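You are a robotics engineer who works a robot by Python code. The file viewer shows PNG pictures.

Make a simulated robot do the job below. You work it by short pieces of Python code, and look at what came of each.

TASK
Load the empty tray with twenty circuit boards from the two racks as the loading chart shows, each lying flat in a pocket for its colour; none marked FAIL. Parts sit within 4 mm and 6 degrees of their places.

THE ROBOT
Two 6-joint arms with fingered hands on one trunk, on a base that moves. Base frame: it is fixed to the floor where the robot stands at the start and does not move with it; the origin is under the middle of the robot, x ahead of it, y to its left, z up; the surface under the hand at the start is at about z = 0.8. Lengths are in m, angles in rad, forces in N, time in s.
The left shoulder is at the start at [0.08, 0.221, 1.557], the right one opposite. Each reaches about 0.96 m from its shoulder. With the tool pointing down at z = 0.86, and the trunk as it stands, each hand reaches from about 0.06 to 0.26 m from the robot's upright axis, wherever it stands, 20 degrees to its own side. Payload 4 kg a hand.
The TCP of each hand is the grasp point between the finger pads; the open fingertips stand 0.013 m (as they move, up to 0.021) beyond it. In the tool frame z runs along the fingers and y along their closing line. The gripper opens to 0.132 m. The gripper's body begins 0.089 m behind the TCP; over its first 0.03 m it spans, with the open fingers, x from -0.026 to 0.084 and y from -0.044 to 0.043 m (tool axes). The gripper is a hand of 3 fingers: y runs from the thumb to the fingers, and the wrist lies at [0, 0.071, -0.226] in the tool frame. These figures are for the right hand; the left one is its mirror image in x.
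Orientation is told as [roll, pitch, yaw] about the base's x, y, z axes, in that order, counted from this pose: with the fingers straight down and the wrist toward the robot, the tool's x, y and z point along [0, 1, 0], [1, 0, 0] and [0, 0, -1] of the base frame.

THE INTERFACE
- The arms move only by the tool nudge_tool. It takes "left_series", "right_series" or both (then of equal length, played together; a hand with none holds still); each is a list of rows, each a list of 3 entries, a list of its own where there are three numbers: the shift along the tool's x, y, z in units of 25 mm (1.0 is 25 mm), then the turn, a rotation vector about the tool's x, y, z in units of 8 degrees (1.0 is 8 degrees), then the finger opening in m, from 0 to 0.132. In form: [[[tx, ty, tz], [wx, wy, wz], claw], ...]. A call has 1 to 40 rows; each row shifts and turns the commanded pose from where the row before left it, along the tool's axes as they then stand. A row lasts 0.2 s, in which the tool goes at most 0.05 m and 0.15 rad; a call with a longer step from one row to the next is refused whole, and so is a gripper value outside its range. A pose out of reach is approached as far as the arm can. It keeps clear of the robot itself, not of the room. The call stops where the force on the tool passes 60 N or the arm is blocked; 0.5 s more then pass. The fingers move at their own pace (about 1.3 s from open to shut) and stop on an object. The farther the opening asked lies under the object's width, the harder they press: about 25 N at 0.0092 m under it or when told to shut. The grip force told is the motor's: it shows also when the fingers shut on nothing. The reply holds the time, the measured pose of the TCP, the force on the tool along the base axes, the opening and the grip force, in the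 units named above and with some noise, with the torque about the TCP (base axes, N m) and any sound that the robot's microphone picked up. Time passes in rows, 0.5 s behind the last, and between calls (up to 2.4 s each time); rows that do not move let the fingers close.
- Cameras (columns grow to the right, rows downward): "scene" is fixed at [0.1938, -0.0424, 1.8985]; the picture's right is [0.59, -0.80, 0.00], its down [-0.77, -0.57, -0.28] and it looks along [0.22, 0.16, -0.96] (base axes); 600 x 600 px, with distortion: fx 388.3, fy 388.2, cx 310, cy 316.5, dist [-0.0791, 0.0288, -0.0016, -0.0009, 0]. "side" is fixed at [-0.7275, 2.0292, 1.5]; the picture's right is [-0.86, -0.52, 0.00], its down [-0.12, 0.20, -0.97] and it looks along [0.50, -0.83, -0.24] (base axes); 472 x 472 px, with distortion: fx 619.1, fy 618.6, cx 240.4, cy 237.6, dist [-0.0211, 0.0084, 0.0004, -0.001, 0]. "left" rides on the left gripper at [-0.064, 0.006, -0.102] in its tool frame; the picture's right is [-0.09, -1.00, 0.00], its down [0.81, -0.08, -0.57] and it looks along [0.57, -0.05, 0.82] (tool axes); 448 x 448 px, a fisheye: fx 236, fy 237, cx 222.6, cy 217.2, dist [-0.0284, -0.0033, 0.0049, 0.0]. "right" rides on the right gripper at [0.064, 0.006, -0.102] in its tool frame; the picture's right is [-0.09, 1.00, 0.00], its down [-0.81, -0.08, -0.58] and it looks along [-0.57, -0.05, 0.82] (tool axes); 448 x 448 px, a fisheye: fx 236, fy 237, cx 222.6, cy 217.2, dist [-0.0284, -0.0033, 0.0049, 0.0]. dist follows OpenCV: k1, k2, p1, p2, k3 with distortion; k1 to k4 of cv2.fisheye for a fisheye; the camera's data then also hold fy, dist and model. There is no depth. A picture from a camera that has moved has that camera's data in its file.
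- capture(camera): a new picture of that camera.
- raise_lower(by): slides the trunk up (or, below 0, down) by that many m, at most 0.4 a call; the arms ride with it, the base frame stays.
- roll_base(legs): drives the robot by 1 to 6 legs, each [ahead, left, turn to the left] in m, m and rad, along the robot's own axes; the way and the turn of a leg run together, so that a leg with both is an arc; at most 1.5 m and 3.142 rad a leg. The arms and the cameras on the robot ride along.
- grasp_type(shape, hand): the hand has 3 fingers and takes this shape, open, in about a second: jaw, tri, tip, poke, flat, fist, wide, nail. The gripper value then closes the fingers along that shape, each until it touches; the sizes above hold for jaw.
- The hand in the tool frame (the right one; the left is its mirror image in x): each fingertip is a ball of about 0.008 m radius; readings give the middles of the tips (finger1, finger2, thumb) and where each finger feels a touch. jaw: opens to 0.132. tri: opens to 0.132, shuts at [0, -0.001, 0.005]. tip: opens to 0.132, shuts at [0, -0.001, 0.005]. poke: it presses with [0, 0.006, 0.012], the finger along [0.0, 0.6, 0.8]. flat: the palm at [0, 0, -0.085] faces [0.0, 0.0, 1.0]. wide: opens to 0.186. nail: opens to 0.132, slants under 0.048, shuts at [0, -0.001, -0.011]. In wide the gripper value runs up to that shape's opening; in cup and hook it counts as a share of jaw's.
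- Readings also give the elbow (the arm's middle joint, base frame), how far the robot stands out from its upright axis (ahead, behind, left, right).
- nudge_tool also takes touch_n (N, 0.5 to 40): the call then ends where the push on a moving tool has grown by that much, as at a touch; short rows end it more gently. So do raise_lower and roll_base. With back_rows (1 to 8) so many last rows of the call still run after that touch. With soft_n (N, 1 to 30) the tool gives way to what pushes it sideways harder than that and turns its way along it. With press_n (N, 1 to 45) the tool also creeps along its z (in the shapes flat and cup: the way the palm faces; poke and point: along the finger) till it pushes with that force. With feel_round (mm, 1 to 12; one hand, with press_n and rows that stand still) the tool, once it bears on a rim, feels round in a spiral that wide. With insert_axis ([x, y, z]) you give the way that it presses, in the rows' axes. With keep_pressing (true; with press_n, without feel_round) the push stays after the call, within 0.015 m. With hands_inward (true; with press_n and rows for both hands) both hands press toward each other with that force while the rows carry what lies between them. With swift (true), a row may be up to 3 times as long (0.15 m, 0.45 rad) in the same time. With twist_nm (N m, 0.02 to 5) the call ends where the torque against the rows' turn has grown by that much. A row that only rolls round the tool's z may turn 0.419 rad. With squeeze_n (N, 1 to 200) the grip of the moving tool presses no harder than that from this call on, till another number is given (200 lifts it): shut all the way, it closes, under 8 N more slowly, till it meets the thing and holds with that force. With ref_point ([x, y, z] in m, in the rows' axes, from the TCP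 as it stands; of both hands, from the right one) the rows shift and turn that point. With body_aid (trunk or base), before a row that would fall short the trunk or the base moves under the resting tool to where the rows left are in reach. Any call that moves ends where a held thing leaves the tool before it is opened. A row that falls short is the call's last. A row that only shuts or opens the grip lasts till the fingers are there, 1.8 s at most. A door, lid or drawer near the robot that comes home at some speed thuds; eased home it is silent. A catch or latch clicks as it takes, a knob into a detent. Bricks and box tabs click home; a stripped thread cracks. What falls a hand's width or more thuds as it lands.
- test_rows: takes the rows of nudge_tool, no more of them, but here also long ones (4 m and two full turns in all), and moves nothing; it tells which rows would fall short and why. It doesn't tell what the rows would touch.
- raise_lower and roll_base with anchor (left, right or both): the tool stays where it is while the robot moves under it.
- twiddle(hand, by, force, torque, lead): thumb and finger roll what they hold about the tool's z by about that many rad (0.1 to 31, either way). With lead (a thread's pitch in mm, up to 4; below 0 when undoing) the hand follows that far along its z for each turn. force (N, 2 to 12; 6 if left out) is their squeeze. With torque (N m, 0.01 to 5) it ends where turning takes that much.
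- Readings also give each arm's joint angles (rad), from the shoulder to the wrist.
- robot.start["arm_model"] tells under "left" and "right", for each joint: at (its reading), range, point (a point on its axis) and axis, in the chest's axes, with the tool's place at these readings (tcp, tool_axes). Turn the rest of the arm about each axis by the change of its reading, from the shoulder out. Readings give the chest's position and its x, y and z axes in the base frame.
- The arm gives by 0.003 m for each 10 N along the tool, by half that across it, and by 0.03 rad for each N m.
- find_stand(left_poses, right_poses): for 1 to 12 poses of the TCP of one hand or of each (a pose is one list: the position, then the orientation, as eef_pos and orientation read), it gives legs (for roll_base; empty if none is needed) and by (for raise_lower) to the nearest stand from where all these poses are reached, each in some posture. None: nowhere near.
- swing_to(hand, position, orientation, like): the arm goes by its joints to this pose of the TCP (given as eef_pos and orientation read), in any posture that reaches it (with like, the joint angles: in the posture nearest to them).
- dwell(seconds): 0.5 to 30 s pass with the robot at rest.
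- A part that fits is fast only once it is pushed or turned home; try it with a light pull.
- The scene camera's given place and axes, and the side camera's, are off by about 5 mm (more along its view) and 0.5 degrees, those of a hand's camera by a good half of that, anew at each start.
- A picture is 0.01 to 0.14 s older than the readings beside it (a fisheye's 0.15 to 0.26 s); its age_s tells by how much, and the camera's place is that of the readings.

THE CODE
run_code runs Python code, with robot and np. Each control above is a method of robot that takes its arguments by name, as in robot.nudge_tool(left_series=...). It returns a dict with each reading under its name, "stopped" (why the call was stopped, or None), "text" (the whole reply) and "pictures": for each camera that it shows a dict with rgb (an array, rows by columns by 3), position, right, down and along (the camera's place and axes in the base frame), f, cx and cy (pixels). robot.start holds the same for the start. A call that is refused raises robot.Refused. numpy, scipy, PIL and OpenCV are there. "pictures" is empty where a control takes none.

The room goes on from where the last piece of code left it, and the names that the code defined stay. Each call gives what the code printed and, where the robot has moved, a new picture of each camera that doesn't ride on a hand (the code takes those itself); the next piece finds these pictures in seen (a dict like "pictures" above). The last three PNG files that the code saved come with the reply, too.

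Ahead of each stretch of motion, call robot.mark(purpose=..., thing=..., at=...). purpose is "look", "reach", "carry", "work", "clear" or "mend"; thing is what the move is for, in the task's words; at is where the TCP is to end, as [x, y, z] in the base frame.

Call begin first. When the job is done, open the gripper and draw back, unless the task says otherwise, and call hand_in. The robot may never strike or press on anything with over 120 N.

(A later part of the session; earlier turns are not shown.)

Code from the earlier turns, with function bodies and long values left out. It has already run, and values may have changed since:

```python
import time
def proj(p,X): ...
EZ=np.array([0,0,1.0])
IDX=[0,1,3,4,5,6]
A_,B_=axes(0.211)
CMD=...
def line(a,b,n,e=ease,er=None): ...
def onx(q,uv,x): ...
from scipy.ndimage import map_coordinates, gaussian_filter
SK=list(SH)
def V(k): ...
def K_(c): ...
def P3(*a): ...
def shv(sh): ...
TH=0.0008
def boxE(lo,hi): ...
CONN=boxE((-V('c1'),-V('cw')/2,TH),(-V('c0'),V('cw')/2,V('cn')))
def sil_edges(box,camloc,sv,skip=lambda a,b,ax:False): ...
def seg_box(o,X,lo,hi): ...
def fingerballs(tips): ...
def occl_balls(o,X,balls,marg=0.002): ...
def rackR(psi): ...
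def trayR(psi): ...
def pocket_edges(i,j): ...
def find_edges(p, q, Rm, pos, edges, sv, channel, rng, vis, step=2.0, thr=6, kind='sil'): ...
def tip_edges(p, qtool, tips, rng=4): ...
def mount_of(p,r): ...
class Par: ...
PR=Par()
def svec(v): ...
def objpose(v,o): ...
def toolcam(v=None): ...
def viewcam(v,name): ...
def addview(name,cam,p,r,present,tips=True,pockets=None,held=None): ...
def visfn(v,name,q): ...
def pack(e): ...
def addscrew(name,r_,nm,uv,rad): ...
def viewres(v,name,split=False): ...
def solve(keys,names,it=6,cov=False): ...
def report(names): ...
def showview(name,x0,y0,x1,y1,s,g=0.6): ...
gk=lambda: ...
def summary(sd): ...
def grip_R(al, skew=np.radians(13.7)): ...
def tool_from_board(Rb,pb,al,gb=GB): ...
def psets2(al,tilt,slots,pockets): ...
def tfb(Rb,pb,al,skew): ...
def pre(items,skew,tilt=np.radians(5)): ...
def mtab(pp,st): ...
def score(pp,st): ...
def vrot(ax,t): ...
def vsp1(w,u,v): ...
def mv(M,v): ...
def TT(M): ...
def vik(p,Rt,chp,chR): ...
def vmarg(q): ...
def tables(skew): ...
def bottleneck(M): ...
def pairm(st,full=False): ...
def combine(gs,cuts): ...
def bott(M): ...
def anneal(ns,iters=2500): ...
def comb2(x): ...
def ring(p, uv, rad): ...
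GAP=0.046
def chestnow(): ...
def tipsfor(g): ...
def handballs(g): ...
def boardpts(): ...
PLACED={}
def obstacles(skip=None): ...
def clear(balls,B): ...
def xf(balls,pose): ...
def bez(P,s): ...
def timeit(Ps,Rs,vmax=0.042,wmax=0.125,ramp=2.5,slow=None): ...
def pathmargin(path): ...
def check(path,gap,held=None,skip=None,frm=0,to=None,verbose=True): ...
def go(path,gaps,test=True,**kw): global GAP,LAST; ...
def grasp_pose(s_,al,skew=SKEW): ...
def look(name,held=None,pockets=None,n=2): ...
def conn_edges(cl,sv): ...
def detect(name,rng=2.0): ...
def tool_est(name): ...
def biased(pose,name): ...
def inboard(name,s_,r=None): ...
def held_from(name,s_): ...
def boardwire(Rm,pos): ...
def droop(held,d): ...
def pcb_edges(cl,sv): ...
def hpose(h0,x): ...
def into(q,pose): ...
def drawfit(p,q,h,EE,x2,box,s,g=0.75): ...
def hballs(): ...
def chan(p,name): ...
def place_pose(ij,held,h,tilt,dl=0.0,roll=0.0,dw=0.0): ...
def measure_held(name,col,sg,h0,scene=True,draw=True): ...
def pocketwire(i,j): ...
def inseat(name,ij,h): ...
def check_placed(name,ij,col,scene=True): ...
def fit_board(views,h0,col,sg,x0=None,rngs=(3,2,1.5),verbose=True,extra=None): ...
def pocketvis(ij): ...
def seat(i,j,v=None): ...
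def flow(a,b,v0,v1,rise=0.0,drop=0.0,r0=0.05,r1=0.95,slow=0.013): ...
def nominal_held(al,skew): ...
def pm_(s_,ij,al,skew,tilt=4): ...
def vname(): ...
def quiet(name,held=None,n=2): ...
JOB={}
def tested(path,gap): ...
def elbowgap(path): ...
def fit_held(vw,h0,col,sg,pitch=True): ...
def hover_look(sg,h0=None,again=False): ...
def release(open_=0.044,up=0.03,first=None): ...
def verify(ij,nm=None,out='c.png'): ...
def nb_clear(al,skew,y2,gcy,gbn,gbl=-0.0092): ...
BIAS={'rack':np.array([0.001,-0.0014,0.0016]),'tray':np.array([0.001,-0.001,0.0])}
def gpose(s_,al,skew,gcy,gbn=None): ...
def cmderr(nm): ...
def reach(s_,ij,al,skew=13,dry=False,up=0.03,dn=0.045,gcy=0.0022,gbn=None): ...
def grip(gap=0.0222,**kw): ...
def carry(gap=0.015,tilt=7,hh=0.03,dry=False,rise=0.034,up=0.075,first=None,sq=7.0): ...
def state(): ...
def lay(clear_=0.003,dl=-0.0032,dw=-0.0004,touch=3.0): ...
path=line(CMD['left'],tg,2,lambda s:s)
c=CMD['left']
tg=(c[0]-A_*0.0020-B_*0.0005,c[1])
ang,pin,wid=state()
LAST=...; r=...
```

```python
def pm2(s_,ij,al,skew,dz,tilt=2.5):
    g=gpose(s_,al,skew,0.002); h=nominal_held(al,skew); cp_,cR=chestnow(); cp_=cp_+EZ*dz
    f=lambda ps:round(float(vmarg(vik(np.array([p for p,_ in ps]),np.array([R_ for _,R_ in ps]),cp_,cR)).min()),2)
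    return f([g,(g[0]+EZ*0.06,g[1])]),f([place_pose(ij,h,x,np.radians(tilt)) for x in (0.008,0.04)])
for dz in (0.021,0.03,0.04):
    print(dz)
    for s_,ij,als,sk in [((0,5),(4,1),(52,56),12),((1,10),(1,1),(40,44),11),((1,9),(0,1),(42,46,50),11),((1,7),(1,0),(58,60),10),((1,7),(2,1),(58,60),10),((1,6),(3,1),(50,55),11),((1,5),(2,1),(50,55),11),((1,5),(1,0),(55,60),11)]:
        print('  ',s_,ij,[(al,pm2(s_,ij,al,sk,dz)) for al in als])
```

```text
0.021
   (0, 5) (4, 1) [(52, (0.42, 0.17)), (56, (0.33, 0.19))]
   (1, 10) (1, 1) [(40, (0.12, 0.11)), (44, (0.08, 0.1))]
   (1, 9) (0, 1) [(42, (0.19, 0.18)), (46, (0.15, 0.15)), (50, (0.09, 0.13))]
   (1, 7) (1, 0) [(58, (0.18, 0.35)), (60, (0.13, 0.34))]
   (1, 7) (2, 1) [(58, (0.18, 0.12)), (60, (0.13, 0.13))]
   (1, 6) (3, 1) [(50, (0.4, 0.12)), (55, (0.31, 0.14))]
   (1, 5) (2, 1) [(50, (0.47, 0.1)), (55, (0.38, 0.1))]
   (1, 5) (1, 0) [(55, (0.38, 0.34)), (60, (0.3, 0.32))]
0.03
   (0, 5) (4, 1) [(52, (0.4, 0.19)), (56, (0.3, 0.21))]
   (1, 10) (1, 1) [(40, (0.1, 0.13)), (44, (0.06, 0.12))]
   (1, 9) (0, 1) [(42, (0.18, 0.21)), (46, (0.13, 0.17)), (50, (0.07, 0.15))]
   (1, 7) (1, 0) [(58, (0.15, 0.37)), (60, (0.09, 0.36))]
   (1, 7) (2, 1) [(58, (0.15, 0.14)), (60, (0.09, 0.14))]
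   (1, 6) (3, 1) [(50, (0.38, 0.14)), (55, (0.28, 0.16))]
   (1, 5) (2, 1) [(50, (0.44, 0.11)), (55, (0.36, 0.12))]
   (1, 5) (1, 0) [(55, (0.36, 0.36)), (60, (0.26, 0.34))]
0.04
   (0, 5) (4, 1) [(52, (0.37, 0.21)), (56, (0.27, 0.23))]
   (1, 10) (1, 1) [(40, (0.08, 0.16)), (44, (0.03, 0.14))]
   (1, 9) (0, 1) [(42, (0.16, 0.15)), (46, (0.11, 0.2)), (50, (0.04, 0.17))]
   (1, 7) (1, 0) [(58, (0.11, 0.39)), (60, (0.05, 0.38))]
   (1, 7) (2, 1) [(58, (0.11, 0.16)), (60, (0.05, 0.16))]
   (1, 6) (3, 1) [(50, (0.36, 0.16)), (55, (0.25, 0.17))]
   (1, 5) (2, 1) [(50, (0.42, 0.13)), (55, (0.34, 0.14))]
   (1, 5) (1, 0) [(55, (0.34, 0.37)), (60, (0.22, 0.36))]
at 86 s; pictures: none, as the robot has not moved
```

```python
c=CMD['left']; robot.mark(purpose='clear',thing='red circuit board in its pocket',at=(c[0]+EZ*0.025).tolist())
r=go([c],0.044,test=False)
def trunk(by,**kw):
    global LAST
    r=robot.raise_lower(by=by,**kw); dz=LAST['trunk travel left (down, up)'][1]-r['trunk travel left (down, up)'][1]; print('trunk',r['stopped'],dz); LAST=r
    if 'anchor' not in kw: CMD['left']=(CMD['left'][0]+EZ*dz,CMD['left'][1])
trunk(0.025); PLACED[(0,0)]='R'; verify((0,0))
```

```text
t 87.7 stopped None err mm [ 0.2 -0.4  2.2] mrad [ 0. -3.  3.] F [1.5, 0.8, 3.0] gap 0.0451 grip 0.0 ['left_touch: [-, -, [-0.005, -0.0364, 0.015]]']
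trunk None 0.024999999999999994
   L27 n 226 rms 0.39 out 0.00 vs cmd [-0.1 -1.4 -0.2] [-4.  2.  5.]
  board shift mm [-0.7 -0.4 -1.4] +- [0.3 0.1 0.4] roll/pitch/yaw [-0.4  0.6  1.3] +- [0.4 0.2 0.2] n [94, 15] cost 0.24 [ 0.1 -0.2]
at 89 s; pictures: scene, side, c.png
```

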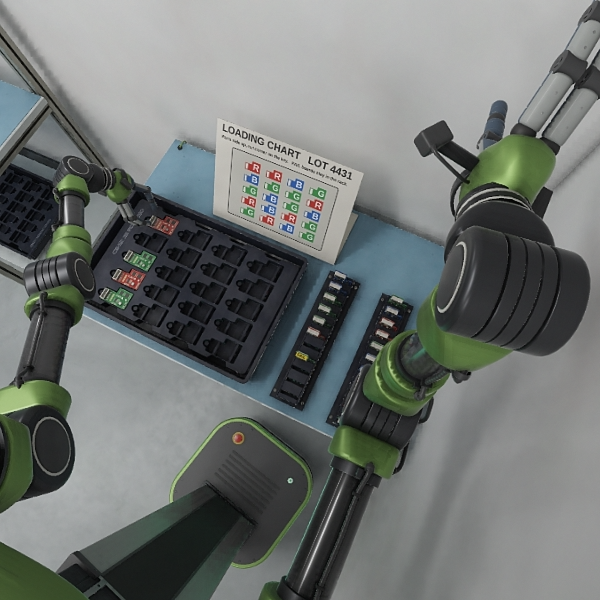

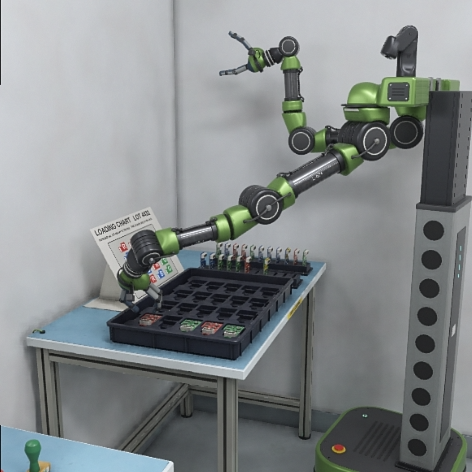

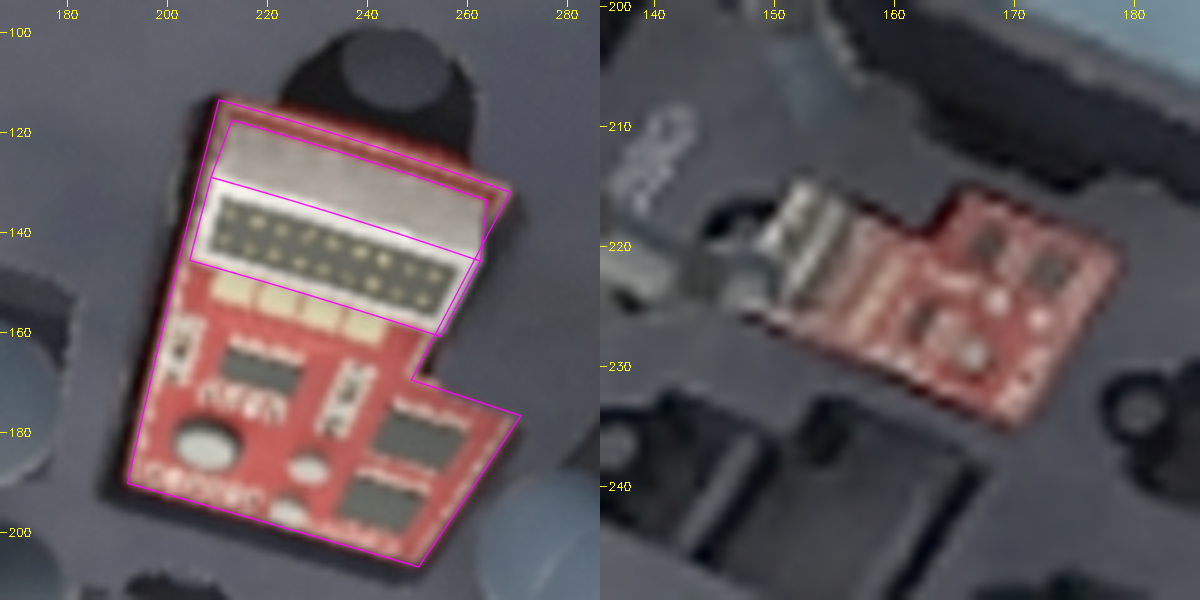

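```python
def cycle(s_,ij,al,skew=12,behind=False):
    if behind: reach(s_,ij,al,skew=skew,gcy=-0.001,gbn=0.0062); grip(0.015,squeeze_n=2.5); carry(first=0.05,sq=2.5,tilt=8)
    else: reach(s_,ij,al,skew=skew,gcy=0.0012); grip(0.015,squeeze_n=4.5); carry(sq=4.5)
    if lay(): release(first=0.036 if ij[0]==4 else None); return True
    return False
cycle((0,5),(4,1),56)
```

```text
reach (0, 5) bow 0 0 rows 21 margin 0.30 hand [('(0, 5)', 6.5), ('(0, 7)', 10.7), ('rack', 14.8)] board [] arm [('rim', 76.4)] right arm 0.258
t 94.3 stopped None err mm [ 1.  -0.6  4.9] mrad [-8.  2.  0.] F [-0.7, -0.1, -0.1] gap 0.0449 grip 0.1 []
   L28 n 354 rms 0.37 out 0.02 vs cmd [ 0.4 -0.6  3.6] [-7. -0.  0.]
   tips in board [[-8.8, 31.6, 7.4], [-28.5, 26.8, 19.8], [-6.2, -32.3, 7.3]]
t 96.3 stopped None err mm [ 0.8 -0.3  3.6] mrad [-6.  6.  3.] F [0.4, -0.7, -0.6] gap 0.0251 grip 4.9 ['left_touch: [[-0.011, 0.0166, 0.0051], -, [-0.0019, -0.014, 0.0037]]']
   L29 n 338 rms 0.36 out 0.03 vs cmd [ 1.4 -0.4  3. ] [-7.  5.  1.]
  sideways -0.2 mm  board shift mm [-0.2 -0.  -0.1] +- [0.4 0.1 0.2] roll/pitch/yaw [-0.4  0.1 -0.3] +- [0.4 0.6 0.4] n [58] cost 0.40 []
   tips in board [[-8.5, 21.7, 6.5], [-27.1, 11.1, 20.2], [-10.5, -22.2, 8.4]]
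carry bow 0 0.03 rows 22 margin 0.14 hand [('rim', 18.3), ('insert', 24.7), ('(0, 7)', 49.3)] board [('insert', 16.1), ('rim', 21.2), ('(0, 4)', 29.9)] arm [('rim', 78.2)] right arm 0.232
t 101.6 stopped None err mm [1.4 0.4 2.9] mrad [-3.  1.  1.] F [1.2, 0.5, 0.0] gap 0.0245 grip 5.2 ['left_touch: [[-0.01, 0.0154, 0.0052], -, [-0.0021, -0.0145, 0.0037]]']
   L30 n 276 rms 0.32 out 0.00 vs cmd [ 0.7 -0.8  2.3] [-3.  2.  3.]
  sideways 0.5 mm droop 0.5 (score 50)  board shift mm [-0.2 -0.   0. ] +- [0.4 0.1 0.2] roll/pitch/yaw [-1.2 -0.4 -0.2] +- [0.4 0.2 0.2] n [62, 25] cost 0.22 [ 0.  -0.8]
  in seat frame: roll/pitch/yaw [-1.3 -7.9 -0.2] pinch off [-3.7 -0.4 31.7] wide end off [-2.  -0.4 21.6] tips z over insert [34.2 48.  36.6]
lay h 8.2 tilt 8.2 rows 5 margin 0.20 hand [('insert', 0.7), ('rim', 3.9), ('table', 33.3)] board [] arm [('rim', 126.3)] right arm 0.291
t 103.2 stopped None err mm [-0.4 -1.4  2.2] mrad [-5.  3.  3.] F [0.4, -0.4, 1.0] gap 0.0246 grip 4.5 ['left_touch: [[-0.0101, 0.0163, 0.004], -, [-0.0025, -0.0158, 0.0072]]']
   L31 n 268 rms 0.32 out 0.00 vs cmd [ 0.6 -1.1  2.7] [-4.  3.  4.]
  sideways 0.2 mm droop 0.0 (score 47)  board shift mm [-0.   0.   0.1] +- [0.4 0.1 0.2] roll/pitch/yaw [-0.1 -0.2  0. ] +- [0.4 0.2 0.2] n [59, 24] cost 0.22 [-0.3 -0.9]
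  in seat frame: roll/pitch/yaw [-0.2 -8.4  0.2] pinch off [-3.4 -0.   8.8] wide end off [-1.6 -0.3 -2. ] tips z over insert [11.6 25.  13. ]
GOOD
t 105.2 stopped None err mm [-0.7 -1.   1.4] mrad [-5.  3.  3.] F [0.0, 0.6, 0.3] gap 0.0432 grip 0.0 []
   L32 n 335 rms 0.33 out 0.00 vs cmd [-0.3 -1.1  1.4] [-2.  3.  5.]
  board shift mm [-0.9  0.9 -0.8] +- [0.3 0.1 0.4] roll/pitch/yaw [-0.4  0.4  1.8] +- [0.4 0.2 0.2] n [94, 21] cost 0.22 [ 0.1 -0.2]
at 105 s; pictures: scene, side, b.png, a.png, c.png
```

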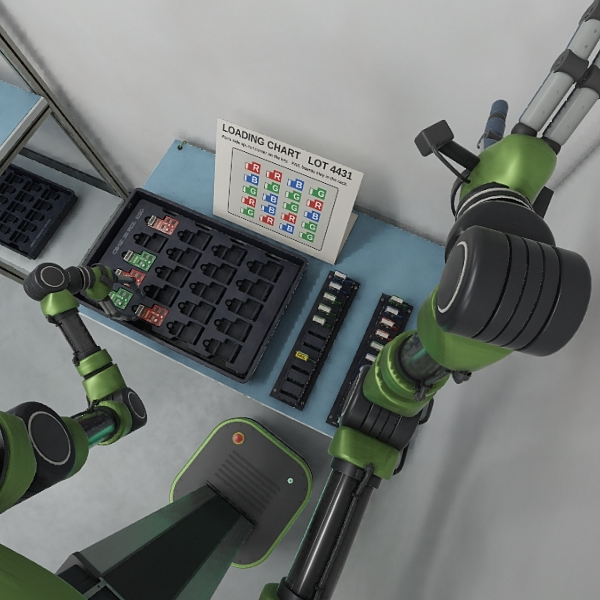

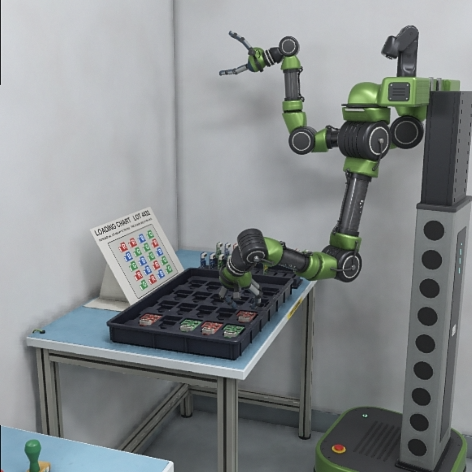

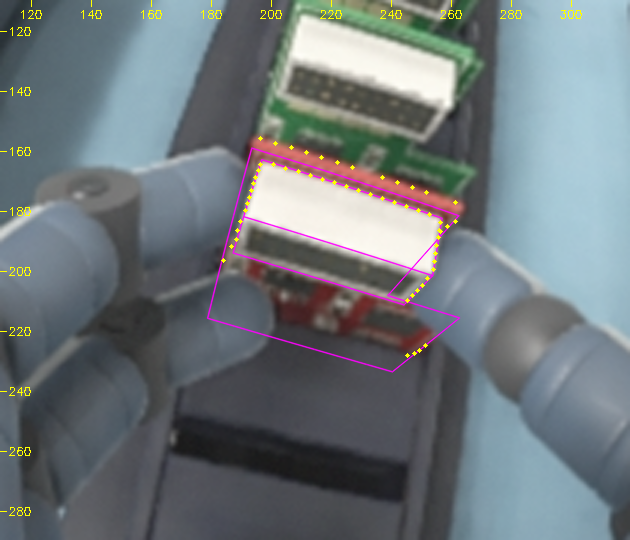

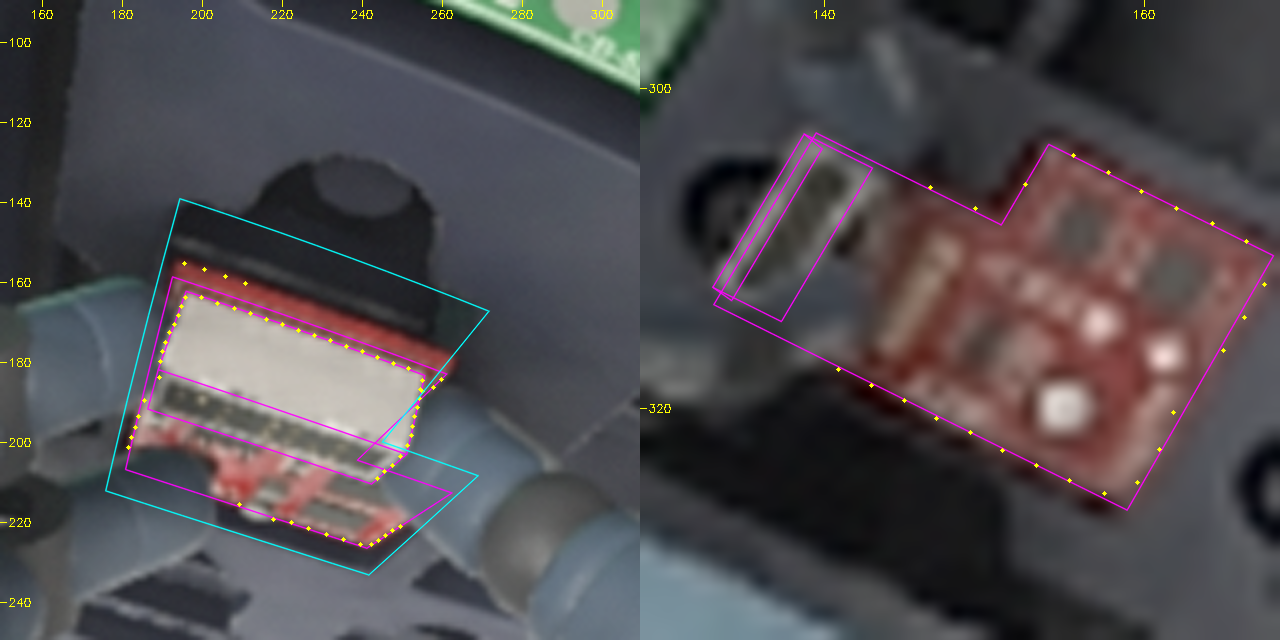

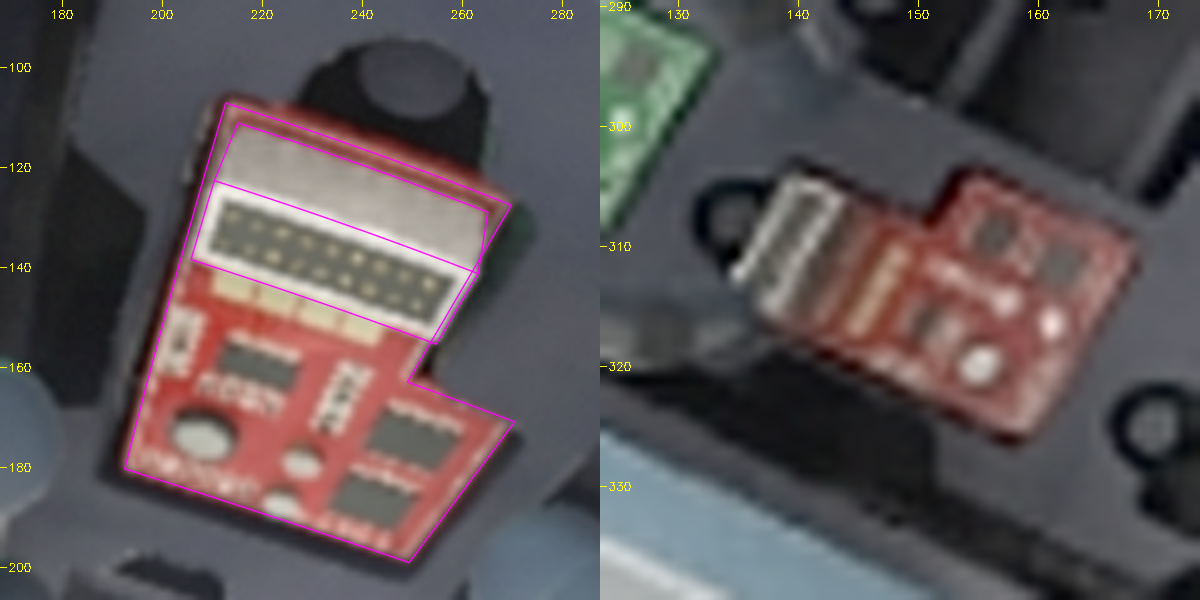

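```python
import inspect
_fit_board=fit_board
def fit_held(vw,h0,col,sg,pitch=True):
    p,q,balls=vw[0][:3]; img=chan(p,'w'); sh=dict(zip(SK,PR.v['sh'])); sv=svec(PR.v); sg=np.array(sg)
    ws=np.arange(-0.03,0.0301,0.00025); prof=0
    for n_ in (0.004,0.006,0.008):
        uv=proj(q,np.c_[np.full_like(ws,-sh['c0']),ws,np.full_like(ws,n_)]@h0[0].T+h0[1]); prof=prof+map_coordinates(img,[uv[:,1],uv[:,0]],order=1)/3
    k=int(round(sh['cw']/2/0.00025)); c=len(ws)//2
    sc_=[(prof[c+d-k+2:c+d-k+8].mean()-prof[c+d-k-8:c+d-k-2].mean()+prof[c+d+k-8:c+d+k-2].mean()-prof[c+d+k+2:c+d+k+8].mean(),d) for d in range(-28,29)]
    dw=max(sc_)[1]*0.00025; h1=(h0[0],h0[1]+h0[0]@[0,dw,0]); print('  sideways %.1f mm'%(dw*1000),end='')
    h1=fit_board(vw[:1],h1,col,np.r_[sg[:4],0.002,0.004],rngs=(5,3),verbose=False)[0]
    if pitch:
        f=p['rgbf']; ci='RGB'.index(col); ch=gaussian_filter(f[...,ci]-np.delete(f,ci,2).mean(2)+0.25*f.mean(2),0.6); res=[]
        for d in np.arange(-4,12,0.5):
            h=droop(h1,np.radians(d)); w=np.linspace(-0.032,0.016,25); Xb=np.c_[np.full_like(w,-sh['Lb']),w,np.full_like(w,TH)]; X=Xb@h[0].T+h[1]; cl=h[0].T@(q['position']-h[1])
            ok=~occl_balls(q['position'],X,balls,0.0)&~seg_box(cl,Xb,CONN[0]@sv,CONN[1]@sv+[0,0,0.0018])
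            if ok.sum()<5 or cl[2]<0.004: continue
            uv=proj(q,X[ok]); nr=proj(q,X[ok]+h[0][:,2]*0.001)-uv; nr/=np.linalg.norm(nr,axis=1,keepdims=True)
            g=lambda s:map_coordinates(ch,[(uv+nr*s)[:,1],(uv+nr*s)[:,0]],order=1)
            res.append((np.median(g(-1.2)-g(1.8)),d))
        b=max(res) if res else (0,0)
        if b[0]>20: h1=droop(h1,np.radians(b[1])); sg[4]=np.radians(1); print(' droop %.1f (score %.0f)'%(b[1],b[0]),end='')
        else:
            d=max(0.0,(max(x[1] for x in res) if res else -2)+1); h1=droop(h1,np.radians(d)); sg[4]=np.radians(0.5); print(' wide end hidden, droop %.1f (score %.0f)'%(d,b[0]),end='')
    return fit_board(vw,h1,col,sg,rngs=(3,2,1.5))
reach((1,10),(1,1),42,skew=11,gcy=0.0012); grip(0.015,squeeze_n=4.5); carry(sq=4.5,tilt=7.5)
```

```text
reach (1, 10) bow 0.06 0 rows 21 margin 0.02 hand [('(1, 10)', 7.1), ('rim', 17.5), ('rack', 19.0)] board [] arm [('rim', 143.8)] right arm 0.146
t 110.5 stopped None err mm [ 3.  -1.7  6. ] mrad [-6.  4. -0.] F [0.4, -1.0, -0.2] gap 0.0453 grip 0.1 []
   L33 n 148 rms 0.45 out 0.00 vs cmd [ 2.7 -2.8  5.9] [-7.  5.  5.]
   tips in board [[-6.3, 29.4, 5.5], [-22.4, 24.1, 22.3], [-4.7, -35.4, 5.1]]
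t 112.3 stopped None err mm [ 4.1 -1.8  5.5] mrad [-7.  1.  8.] F [0.3, -0.2, 0.6] gap 0.026 grip 3.9 ['left_touch: [[-0.0109, 0.0156, 0.0059], -, [-0.0023, -0.0136, 0.0044]]']
   L34 n 117 rms 0.36 out 0.00 vs cmd [ 2.8 -2.1  5.9] [-9.  3.  8.]
  sideways 0.8 mm  board shift mm [-0.1  0.   0.3] +- [0.5 0.1 0.2] roll/pitch/yaw [-1.  0. -0.] +- [0.5 0.7 1.2] n [37] cost 0.15 []
   tips in board [[-7.7, 21.9, 6.7], [-21.8, 12.0, 24.0], [-8.5, -22.3, 9.8]]
carry bow 0 0.09 rows 24 margin 0.04 hand [('insert', 23.5), ('conn', 54.8), ('table', 56.1)] board [('(1, 9)', 10.0), ('insert', 14.7), ('(0, 7)', 37.1)] arm [('rim', 124.0)] right arm 0.105
t 118.4 stopped None err mm [-0.7 -0.1  1. ] mrad [-2.  5.  1.] F [0.6, 0.7, 0.4] gap 0.0247 grip 2.7 ['left_touch: [[-0.0103, 0.0152, 0.0053], -, [-0.0021, -0.0141, 0.0035]]']
   L35 n 312 rms 0.48 out 0.02 vs cmd [0.2 1.2 0.3] [-3.  4.  8.]
  sideways 0.0 mm wide end hidden, droop 0.0 (score 5)  board shift mm [-0.9 -0.2 -0.2] +- [0.6 0.1 0.2] roll/pitch/yaw [ 0.3 -0.  -1.7] +- [0.4 0.5 0.8] n [42, 24] cost 0.26 [-0.5 -0.3]
  in seat frame: roll/pitch/yaw [-0.6 -7.4 -1.4] pinch off [-3.8 -0.9 28.2] wide end off [-2.3  0.8 18.6] tips z over insert [32.5 48.8 34.9]
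at 118 s; pictures: scene, side, b.png, a.png
```

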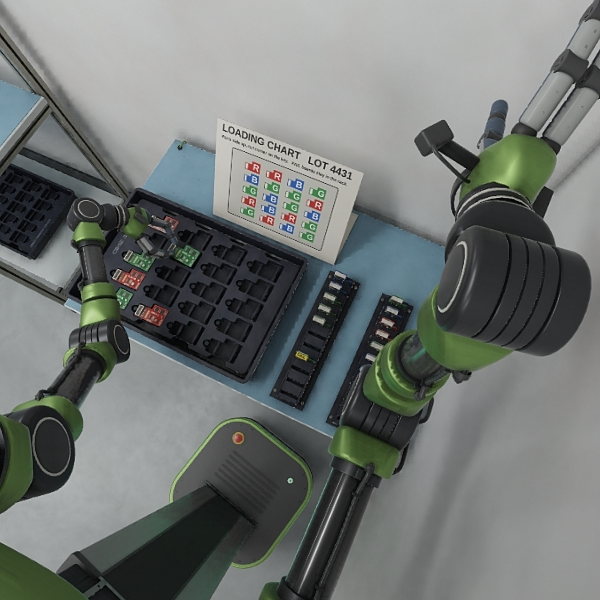

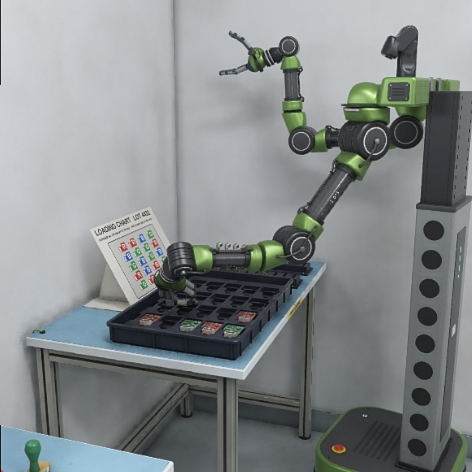

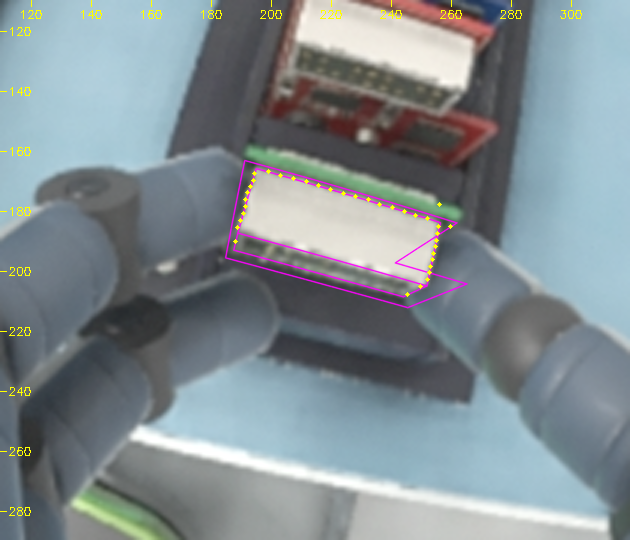

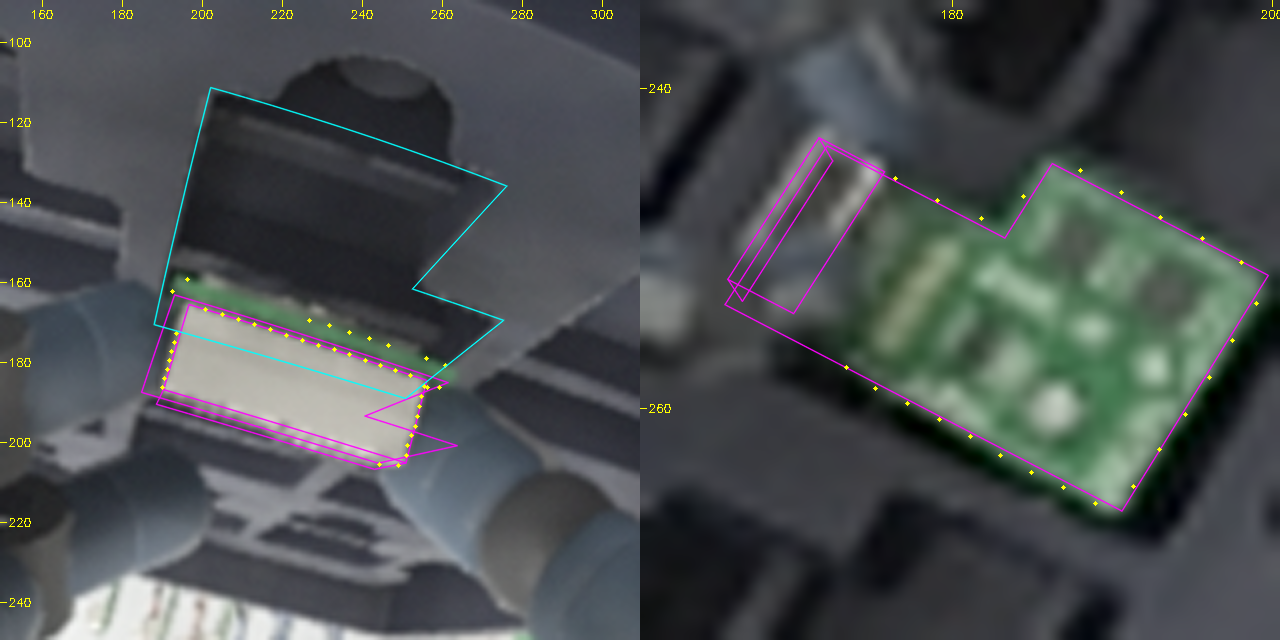

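```python
hover_look(np.r_[0.001,0.001,0.001,np.radians([1.5,0.5,2])],h0=droop(JOB['h'],np.radians(2.5)),again=True)
lay.__defaults__=(0.003,-0.0028,-0.0003,3.0)
ok=lay()
```

```text
sideways 0.2 mm wide end hidden, droop 0.0 (score 0)  board shift mm [0.1 0.  0.1] +- [0.5 0.1 0.1] roll/pitch/yaw [0.1 0.1 0.1] +- [0.4 0.5 0.8] n [41, 24] cost 0.24 [-0.6 -0.5]
  in seat frame: roll/pitch/yaw [-0.5 -9.8 -1.3] pinch off [-3.7 -0.9 28. ] wide end off [-1.4  0.6 15.4] tips z over insert [32.5 48.8 34.9]
lay h 6.8 tilt 6.9 rows 5 margin 0.12 hand [('insert', 2.3), ('conn', 29.7), ('table', 34.9)] board [] arm [('rim', 105.0)] right arm 0.291
t 119.9 stopped None err mm [-0.1 -0.6  1.1] mrad [-5. -0.  3.] F [0.3, 0.0, -0.2] gap 0.0247 grip 3.1 ['left_touch: [[-0.0104, 0.0157, 0.0057], -, [-0.0022, -0.0139, 0.004]]']
   L36 n 253 rms 0.54 out 0.01 vs cmd [ 0.1 -0.1  2. ] [-6.  2.  7.]
  sideways 0.2 mm wide end hidden, droop 0.0 (score 0)  board shift mm [ 0.1 -0.   0. ] +- [0.5 0.1 0.1] roll/pitch/yaw [ 0.2  0.1 -0.3] +- [0.4 0.5 0.7] n [47, 24] cost 0.31 [-0.8 -0.6]
  in seat frame: roll/pitch/yaw [-0.1 -6.5 -0.3] pinch off [-3.8  0.2  8.5] wide end off [-2.5  0.6  0.1] tips z over insert [12.9 30.  15.1]
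GOOD
at 120 s; pictures: scene, side, a.png
```

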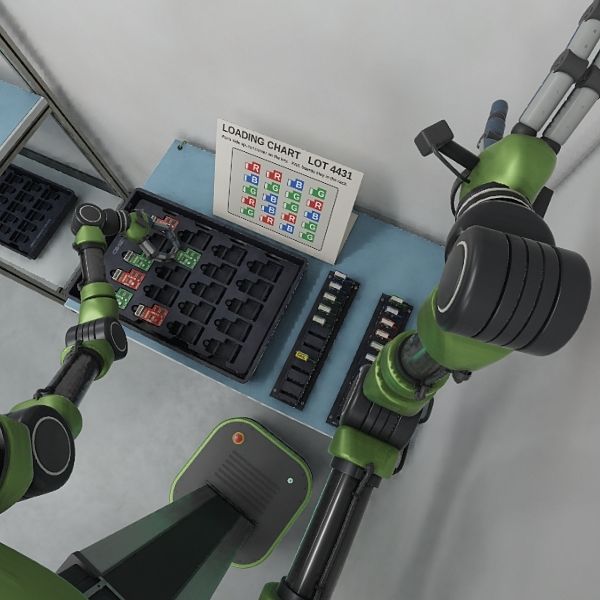

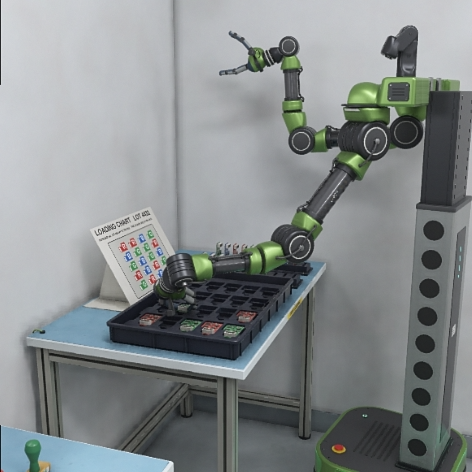

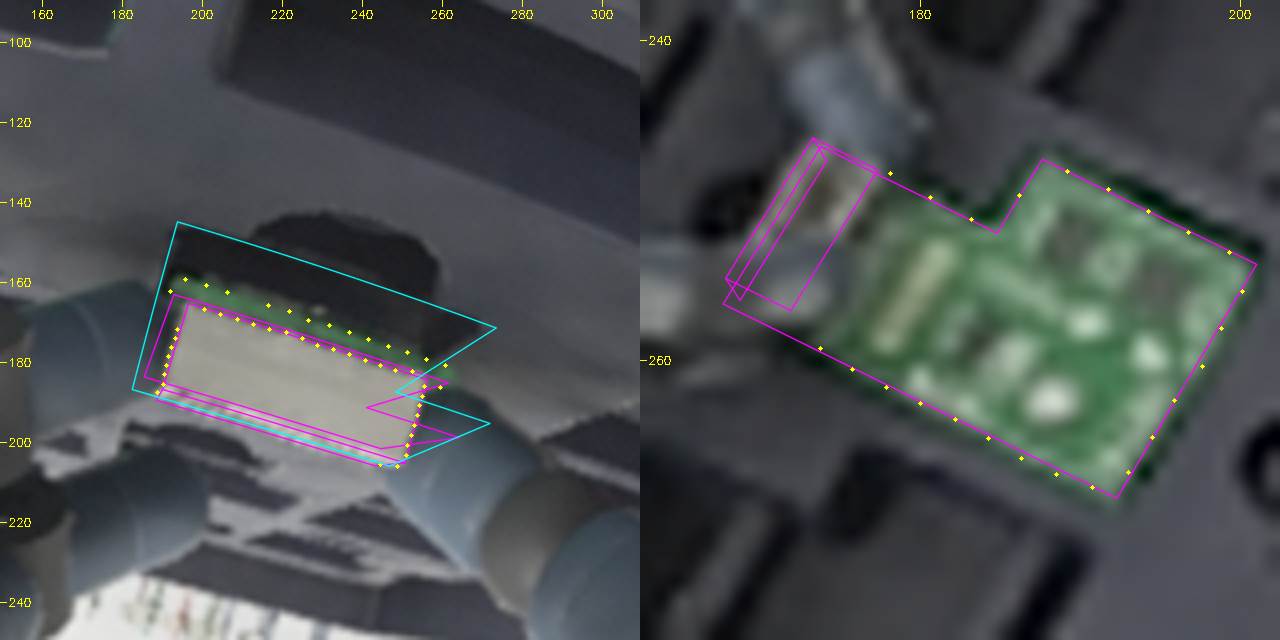

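```python
release()
def refine(names):
    keys=['sh','rack0','rack1','rz','tray','m_left','m_scene','m_right','rth']+['v_'+n_ for n_ in names if 'v_'+n_ in PR.v]
    for nm in names: 
        if nm not in ('L5',): detect(nm,2.0)
    sd=solve(keys,names,3); report(names[-6:]); print({k:round(float(x),4) for k,x in zip(SK,PR.v['sh'])})
    for k in ('rack0','rack1','rz','tray','m_left','m_scene'): print(k,PR.v[k])
t=time.time(); refine(['L0','R0','S0','S1','S2','L1','L2','L3','L4','L6','L9','L11','L16','L20','L21','L27','L28','L30','L32','L33','L35','L37']); print(time.time()-t)
```

```text
t 122.0 stopped None err mm [-1.  -0.9  3.6] mrad [-3.  4.  4.] F [0.6, -0.2, 0.0] gap 0.0439 grip 0.0 []
   L37 n 380 rms 0.42 out 0.01 vs cmd [-1.2 -0.4  0.3] [-3.  2.  8.]
  board shift mm [-0.8  0.6 -1.6] +- [0.6 0.1 0.4] roll/pitch/yaw [-0.4  0.7 -0.1] +- [0.6 0.3 0.3] n [54, 9] cost 0.17 [ 0.  -0.1]
L28 boards 282:0.38 tray 71:0.22 pts - tips - [-0.0006  0.0005 -0.0004 -0.0017  0.0012 -0.0013]
L30 boards - tray 278:0.32 pts - tips - [ 0.0006 -0.     -0.0003 -0.0005 -0.0002  0.0023]
L32 boards - tray 336:0.31 pts - tips - [-0.0007  0.0002  0.0008 -0.001   0.0004  0.002 ]
L33 boards 148:0.44 tray - pts - tips - [0.0006 0.0002 0.0008 0.0006 0.0003 0.0027]
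L35 boards - tray 312:0.45 pts - tips - [-0.0001 -0.0009  0.      0.0016 -0.0012  0.0009]
L37 boards - tray 380:0.44 pts - tips - [-0.0005 -0.0016 -0.0012  0.0018 -0.0016  0.0004]
{'tabw': 0.0354, 'W': 0.0521, 'tabl': 0.0375, 'Lb': 0.083, 'c0': 0.0023, 'c1': 0.0161, 'cw': 0.0312, 'cn': 0.0116, 'pw': 0.0567, 'pl': 0.0892, 'pls': 0.0514, 'ptw': 0.0397, 'pa': 0.0656, 'pb': 0.1198, 'La': 0.3709, 'Ls': 0.085, 'zs': -0.0817, 'sa': -0.1782, 'sb': -0.0084, 'pitch': 0.0361, 'rf': 0.008}
rack0 [0.5751 0.1414 0.2128]
rack1 [ 0.6111 -0.0252  0.2128]
rz [0.8912]
tray [0.1981 0.2293 0.8366 0.2097]
m_left [ 0.0005 -0.0004  0.0024  0.0036 -0.0029  0.0046]
m_scene [-0.002   0.0004  0.0057  0.0025  0.0026  0.0096]
4.592409133911133
at 122 s; pictures: scene, side, c.png
```

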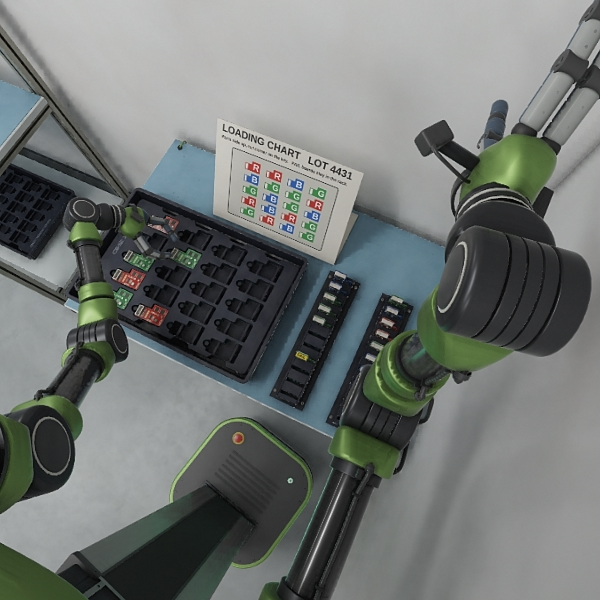

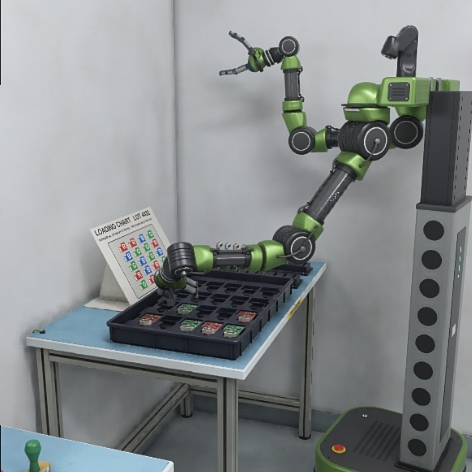

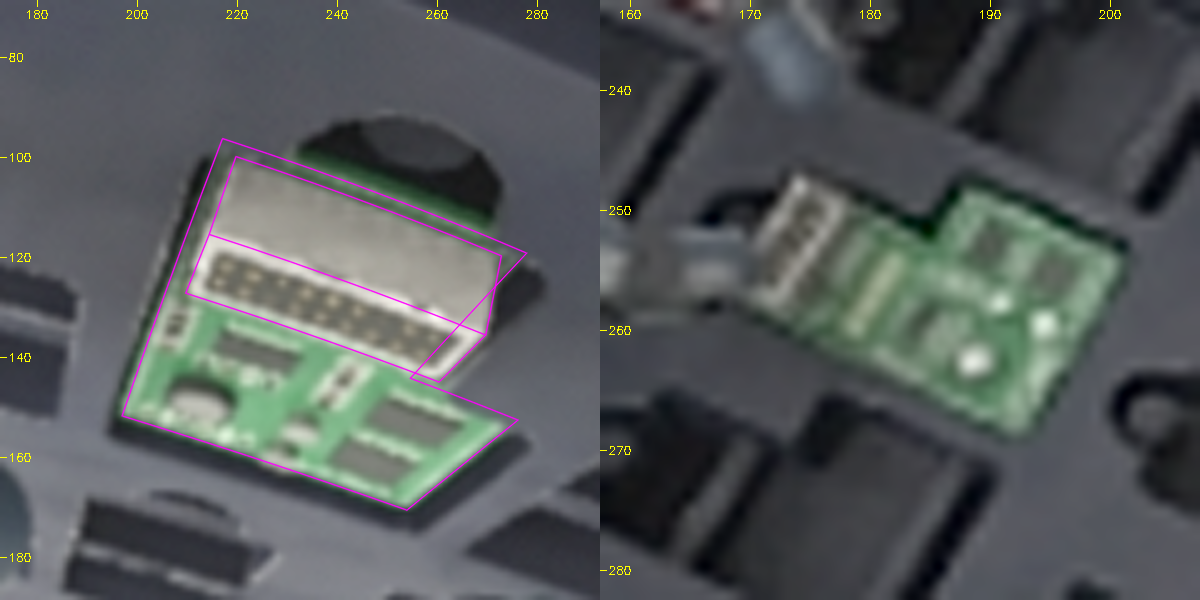

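```python
def cycle(s_,ij,al,skew=12,behind=False):
    if behind: reach(s_,ij,al,skew=skew,gcy=-0.001,gbn=0.0062); grip(0.015,squeeze_n=2.5); JOB['h']=droop(JOB['h'],np.radians(2)); carry(first=0.05,sq=2.5,tilt=8)
    else: reach(s_,ij,al,skew=skew,gcy=0.0012); grip(0.015,squeeze_n=5); JOB['h']=droop(JOB['h'],np.radians(1.5)); carry(sq=5,tilt=8)
    if lay(): release(first=0.036 if ij[0]==4 else None); return True
    return False
BIAS['rack']=np.array([0.002,-0.002,0.0045])
cycle((1,9),(0,1),47,11)
```

```text
reach (1, 9) bow 0 0 rows 23 margin 0.08 hand [('(1, 9)', 6.4), ('rack', 14.9), ('(1, 8)', 27.5)] board [] arm [('rim', 115.2)] right arm 0.160
t 127.6 stopped None err mm [ 2.4 -0.1  6. ] mrad [-3.  6.  4.] F [-0.5, -0.6, 0.0] gap 0.0459 grip 0.0 []
   L38 n 155 rms 0.28 out 0.00 vs cmd [ 3.3 -1.8  6.2] [-3.  6.  4.]
   tips in board [[-9.0, 30.8, 4.3], [-25.0, 26.2, 21.5], [-7.1, -33.2, 5.4]]
t 129.3 stopped None err mm [ 4.  -0.5  6.7] mrad [-2.  2.  8.] F [0.0, -0.2, -0.2] gap 0.0238 grip 5.0 ['left_touch: [[-0.0113, 0.0164, 0.0061], -, [-0.0008, -0.0145, 0.0038]]']
   L39 n 108 rms 0.26 out 0.00 vs cmd [ 3.3 -0.5  5.7] [-2.  4.  8.]
  sideways 0.0 mm  board shift mm [-0.6 -0.1 -0.1] +- [0.5 0.1 0.2] roll/pitch/yaw [ 0.  -0.  -0.1] +- [0.5 0.7 0.4] n [37] cost 0.15 []
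   tips in board [[-8.7, 23.5, 6.2], [-23.7, 13.7, 23.6], [-10.4, -21.1, 9.1]]
carry bow 0 0.12 rows 24 margin 0.04 hand [('insert', 24.4), ('conn', 28.6), ('rim', 28.8)] board [('(1, 8)', 10.5), ('insert', 14.4), ('rim', 25.5)] arm [('rim', 115.0)] right arm 0.098
t 135.5 stopped None err mm [-1.4  0.2 -0.8] mrad [-3.  6.  4.] F [-0.6, 1.7, 0.4] gap 0.0228 grip 5.3 ['left_touch: [[-0.0101, 0.0157, 0.0045], -, [-0.0022, -0.0146, 0.0037]]']
   L40 n 237 rms 0.48 out 0.00 vs cmd [0.6 1.6 0.2] [-4.  4.  7.]
  sideways 1.5 mm droop -0.5 (score 30)  board shift mm [-0.4 -0.1 -0. ] +- [0.5 0.1 0.2] roll/pitch/yaw [ 0.1 -0.2 -0.2] +- [0.4 0.2 0.5] n [45, 25] cost 0.11 [-0.  -0.5]
  in seat frame: roll/pitch/yaw [-1.3 -7.4  0.1] pinch off [-2.3  0.7 29.2] wide end off [-0.9  0.3 19.7] tips z over insert [32.1 48.4 34.7]
lay h 7.8 tilt 7.8 rows 5 margin 0.16 hand [('insert', 3.4), ('rim', 12.3), ('conn', 16.3)] board [] arm [('rim', 132.1)] right arm 0.291
t 137.0 stopped None err mm [-0.3 -0.2  1.7] mrad [2. 4. 4.] F [-0.3, 0.3, -1.1] gap 0.0228 grip 5.4 ['left_touch: [[-0.01, 0.0155, 0.0048], -, [-0.0021, -0.0146, 0.0038]]']
   L41 n 219 rms 0.46 out 0.01 vs cmd [0.9 0.2 3.3] [-0.  2.  5.]
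  sideways 0.0 mm droop 0.0 (score 31)  board shift mm [-0.1 -0.   0.1] +- [0.4 0.1 0.2] roll/pitch/yaw [ 0.  -0.2 -0.1] +- [0.4 0.2 0.4] n [46, 24] cost 0.07 [-0.2 -0.4]
  in seat frame: roll/pitch/yaw [-0.3 -8.2 -0.2] pinch off [-4.1 -0.4 11. ] wide end off [-2.4 -0.1  0.3] tips z over insert [14.3 30.1 15.9]
GOOD
t 139.1 stopped None err mm [ 0.3 -0.7  1.3] mrad [ 2. -0.  5.] F [0.2, -0.1, -0.2] gap 0.0435 grip 0.0 []
   L42 n 297 rms 0.39 out 0.00 vs cmd [ 0.2  0.4 -0.2] [ 1. -0.  8.]
  board shift mm [-1.7  0.6 -0.4] +- [0.4 0.1 0.3] roll/pitch/yaw [-0.   0.2  1.5] +- [0.4 0.2 0.2] n [91, 13] cost 0.25 [ 0.1 -0.1]
at 139 s; pictures: scene, side, b.png, a.png, c.png
```

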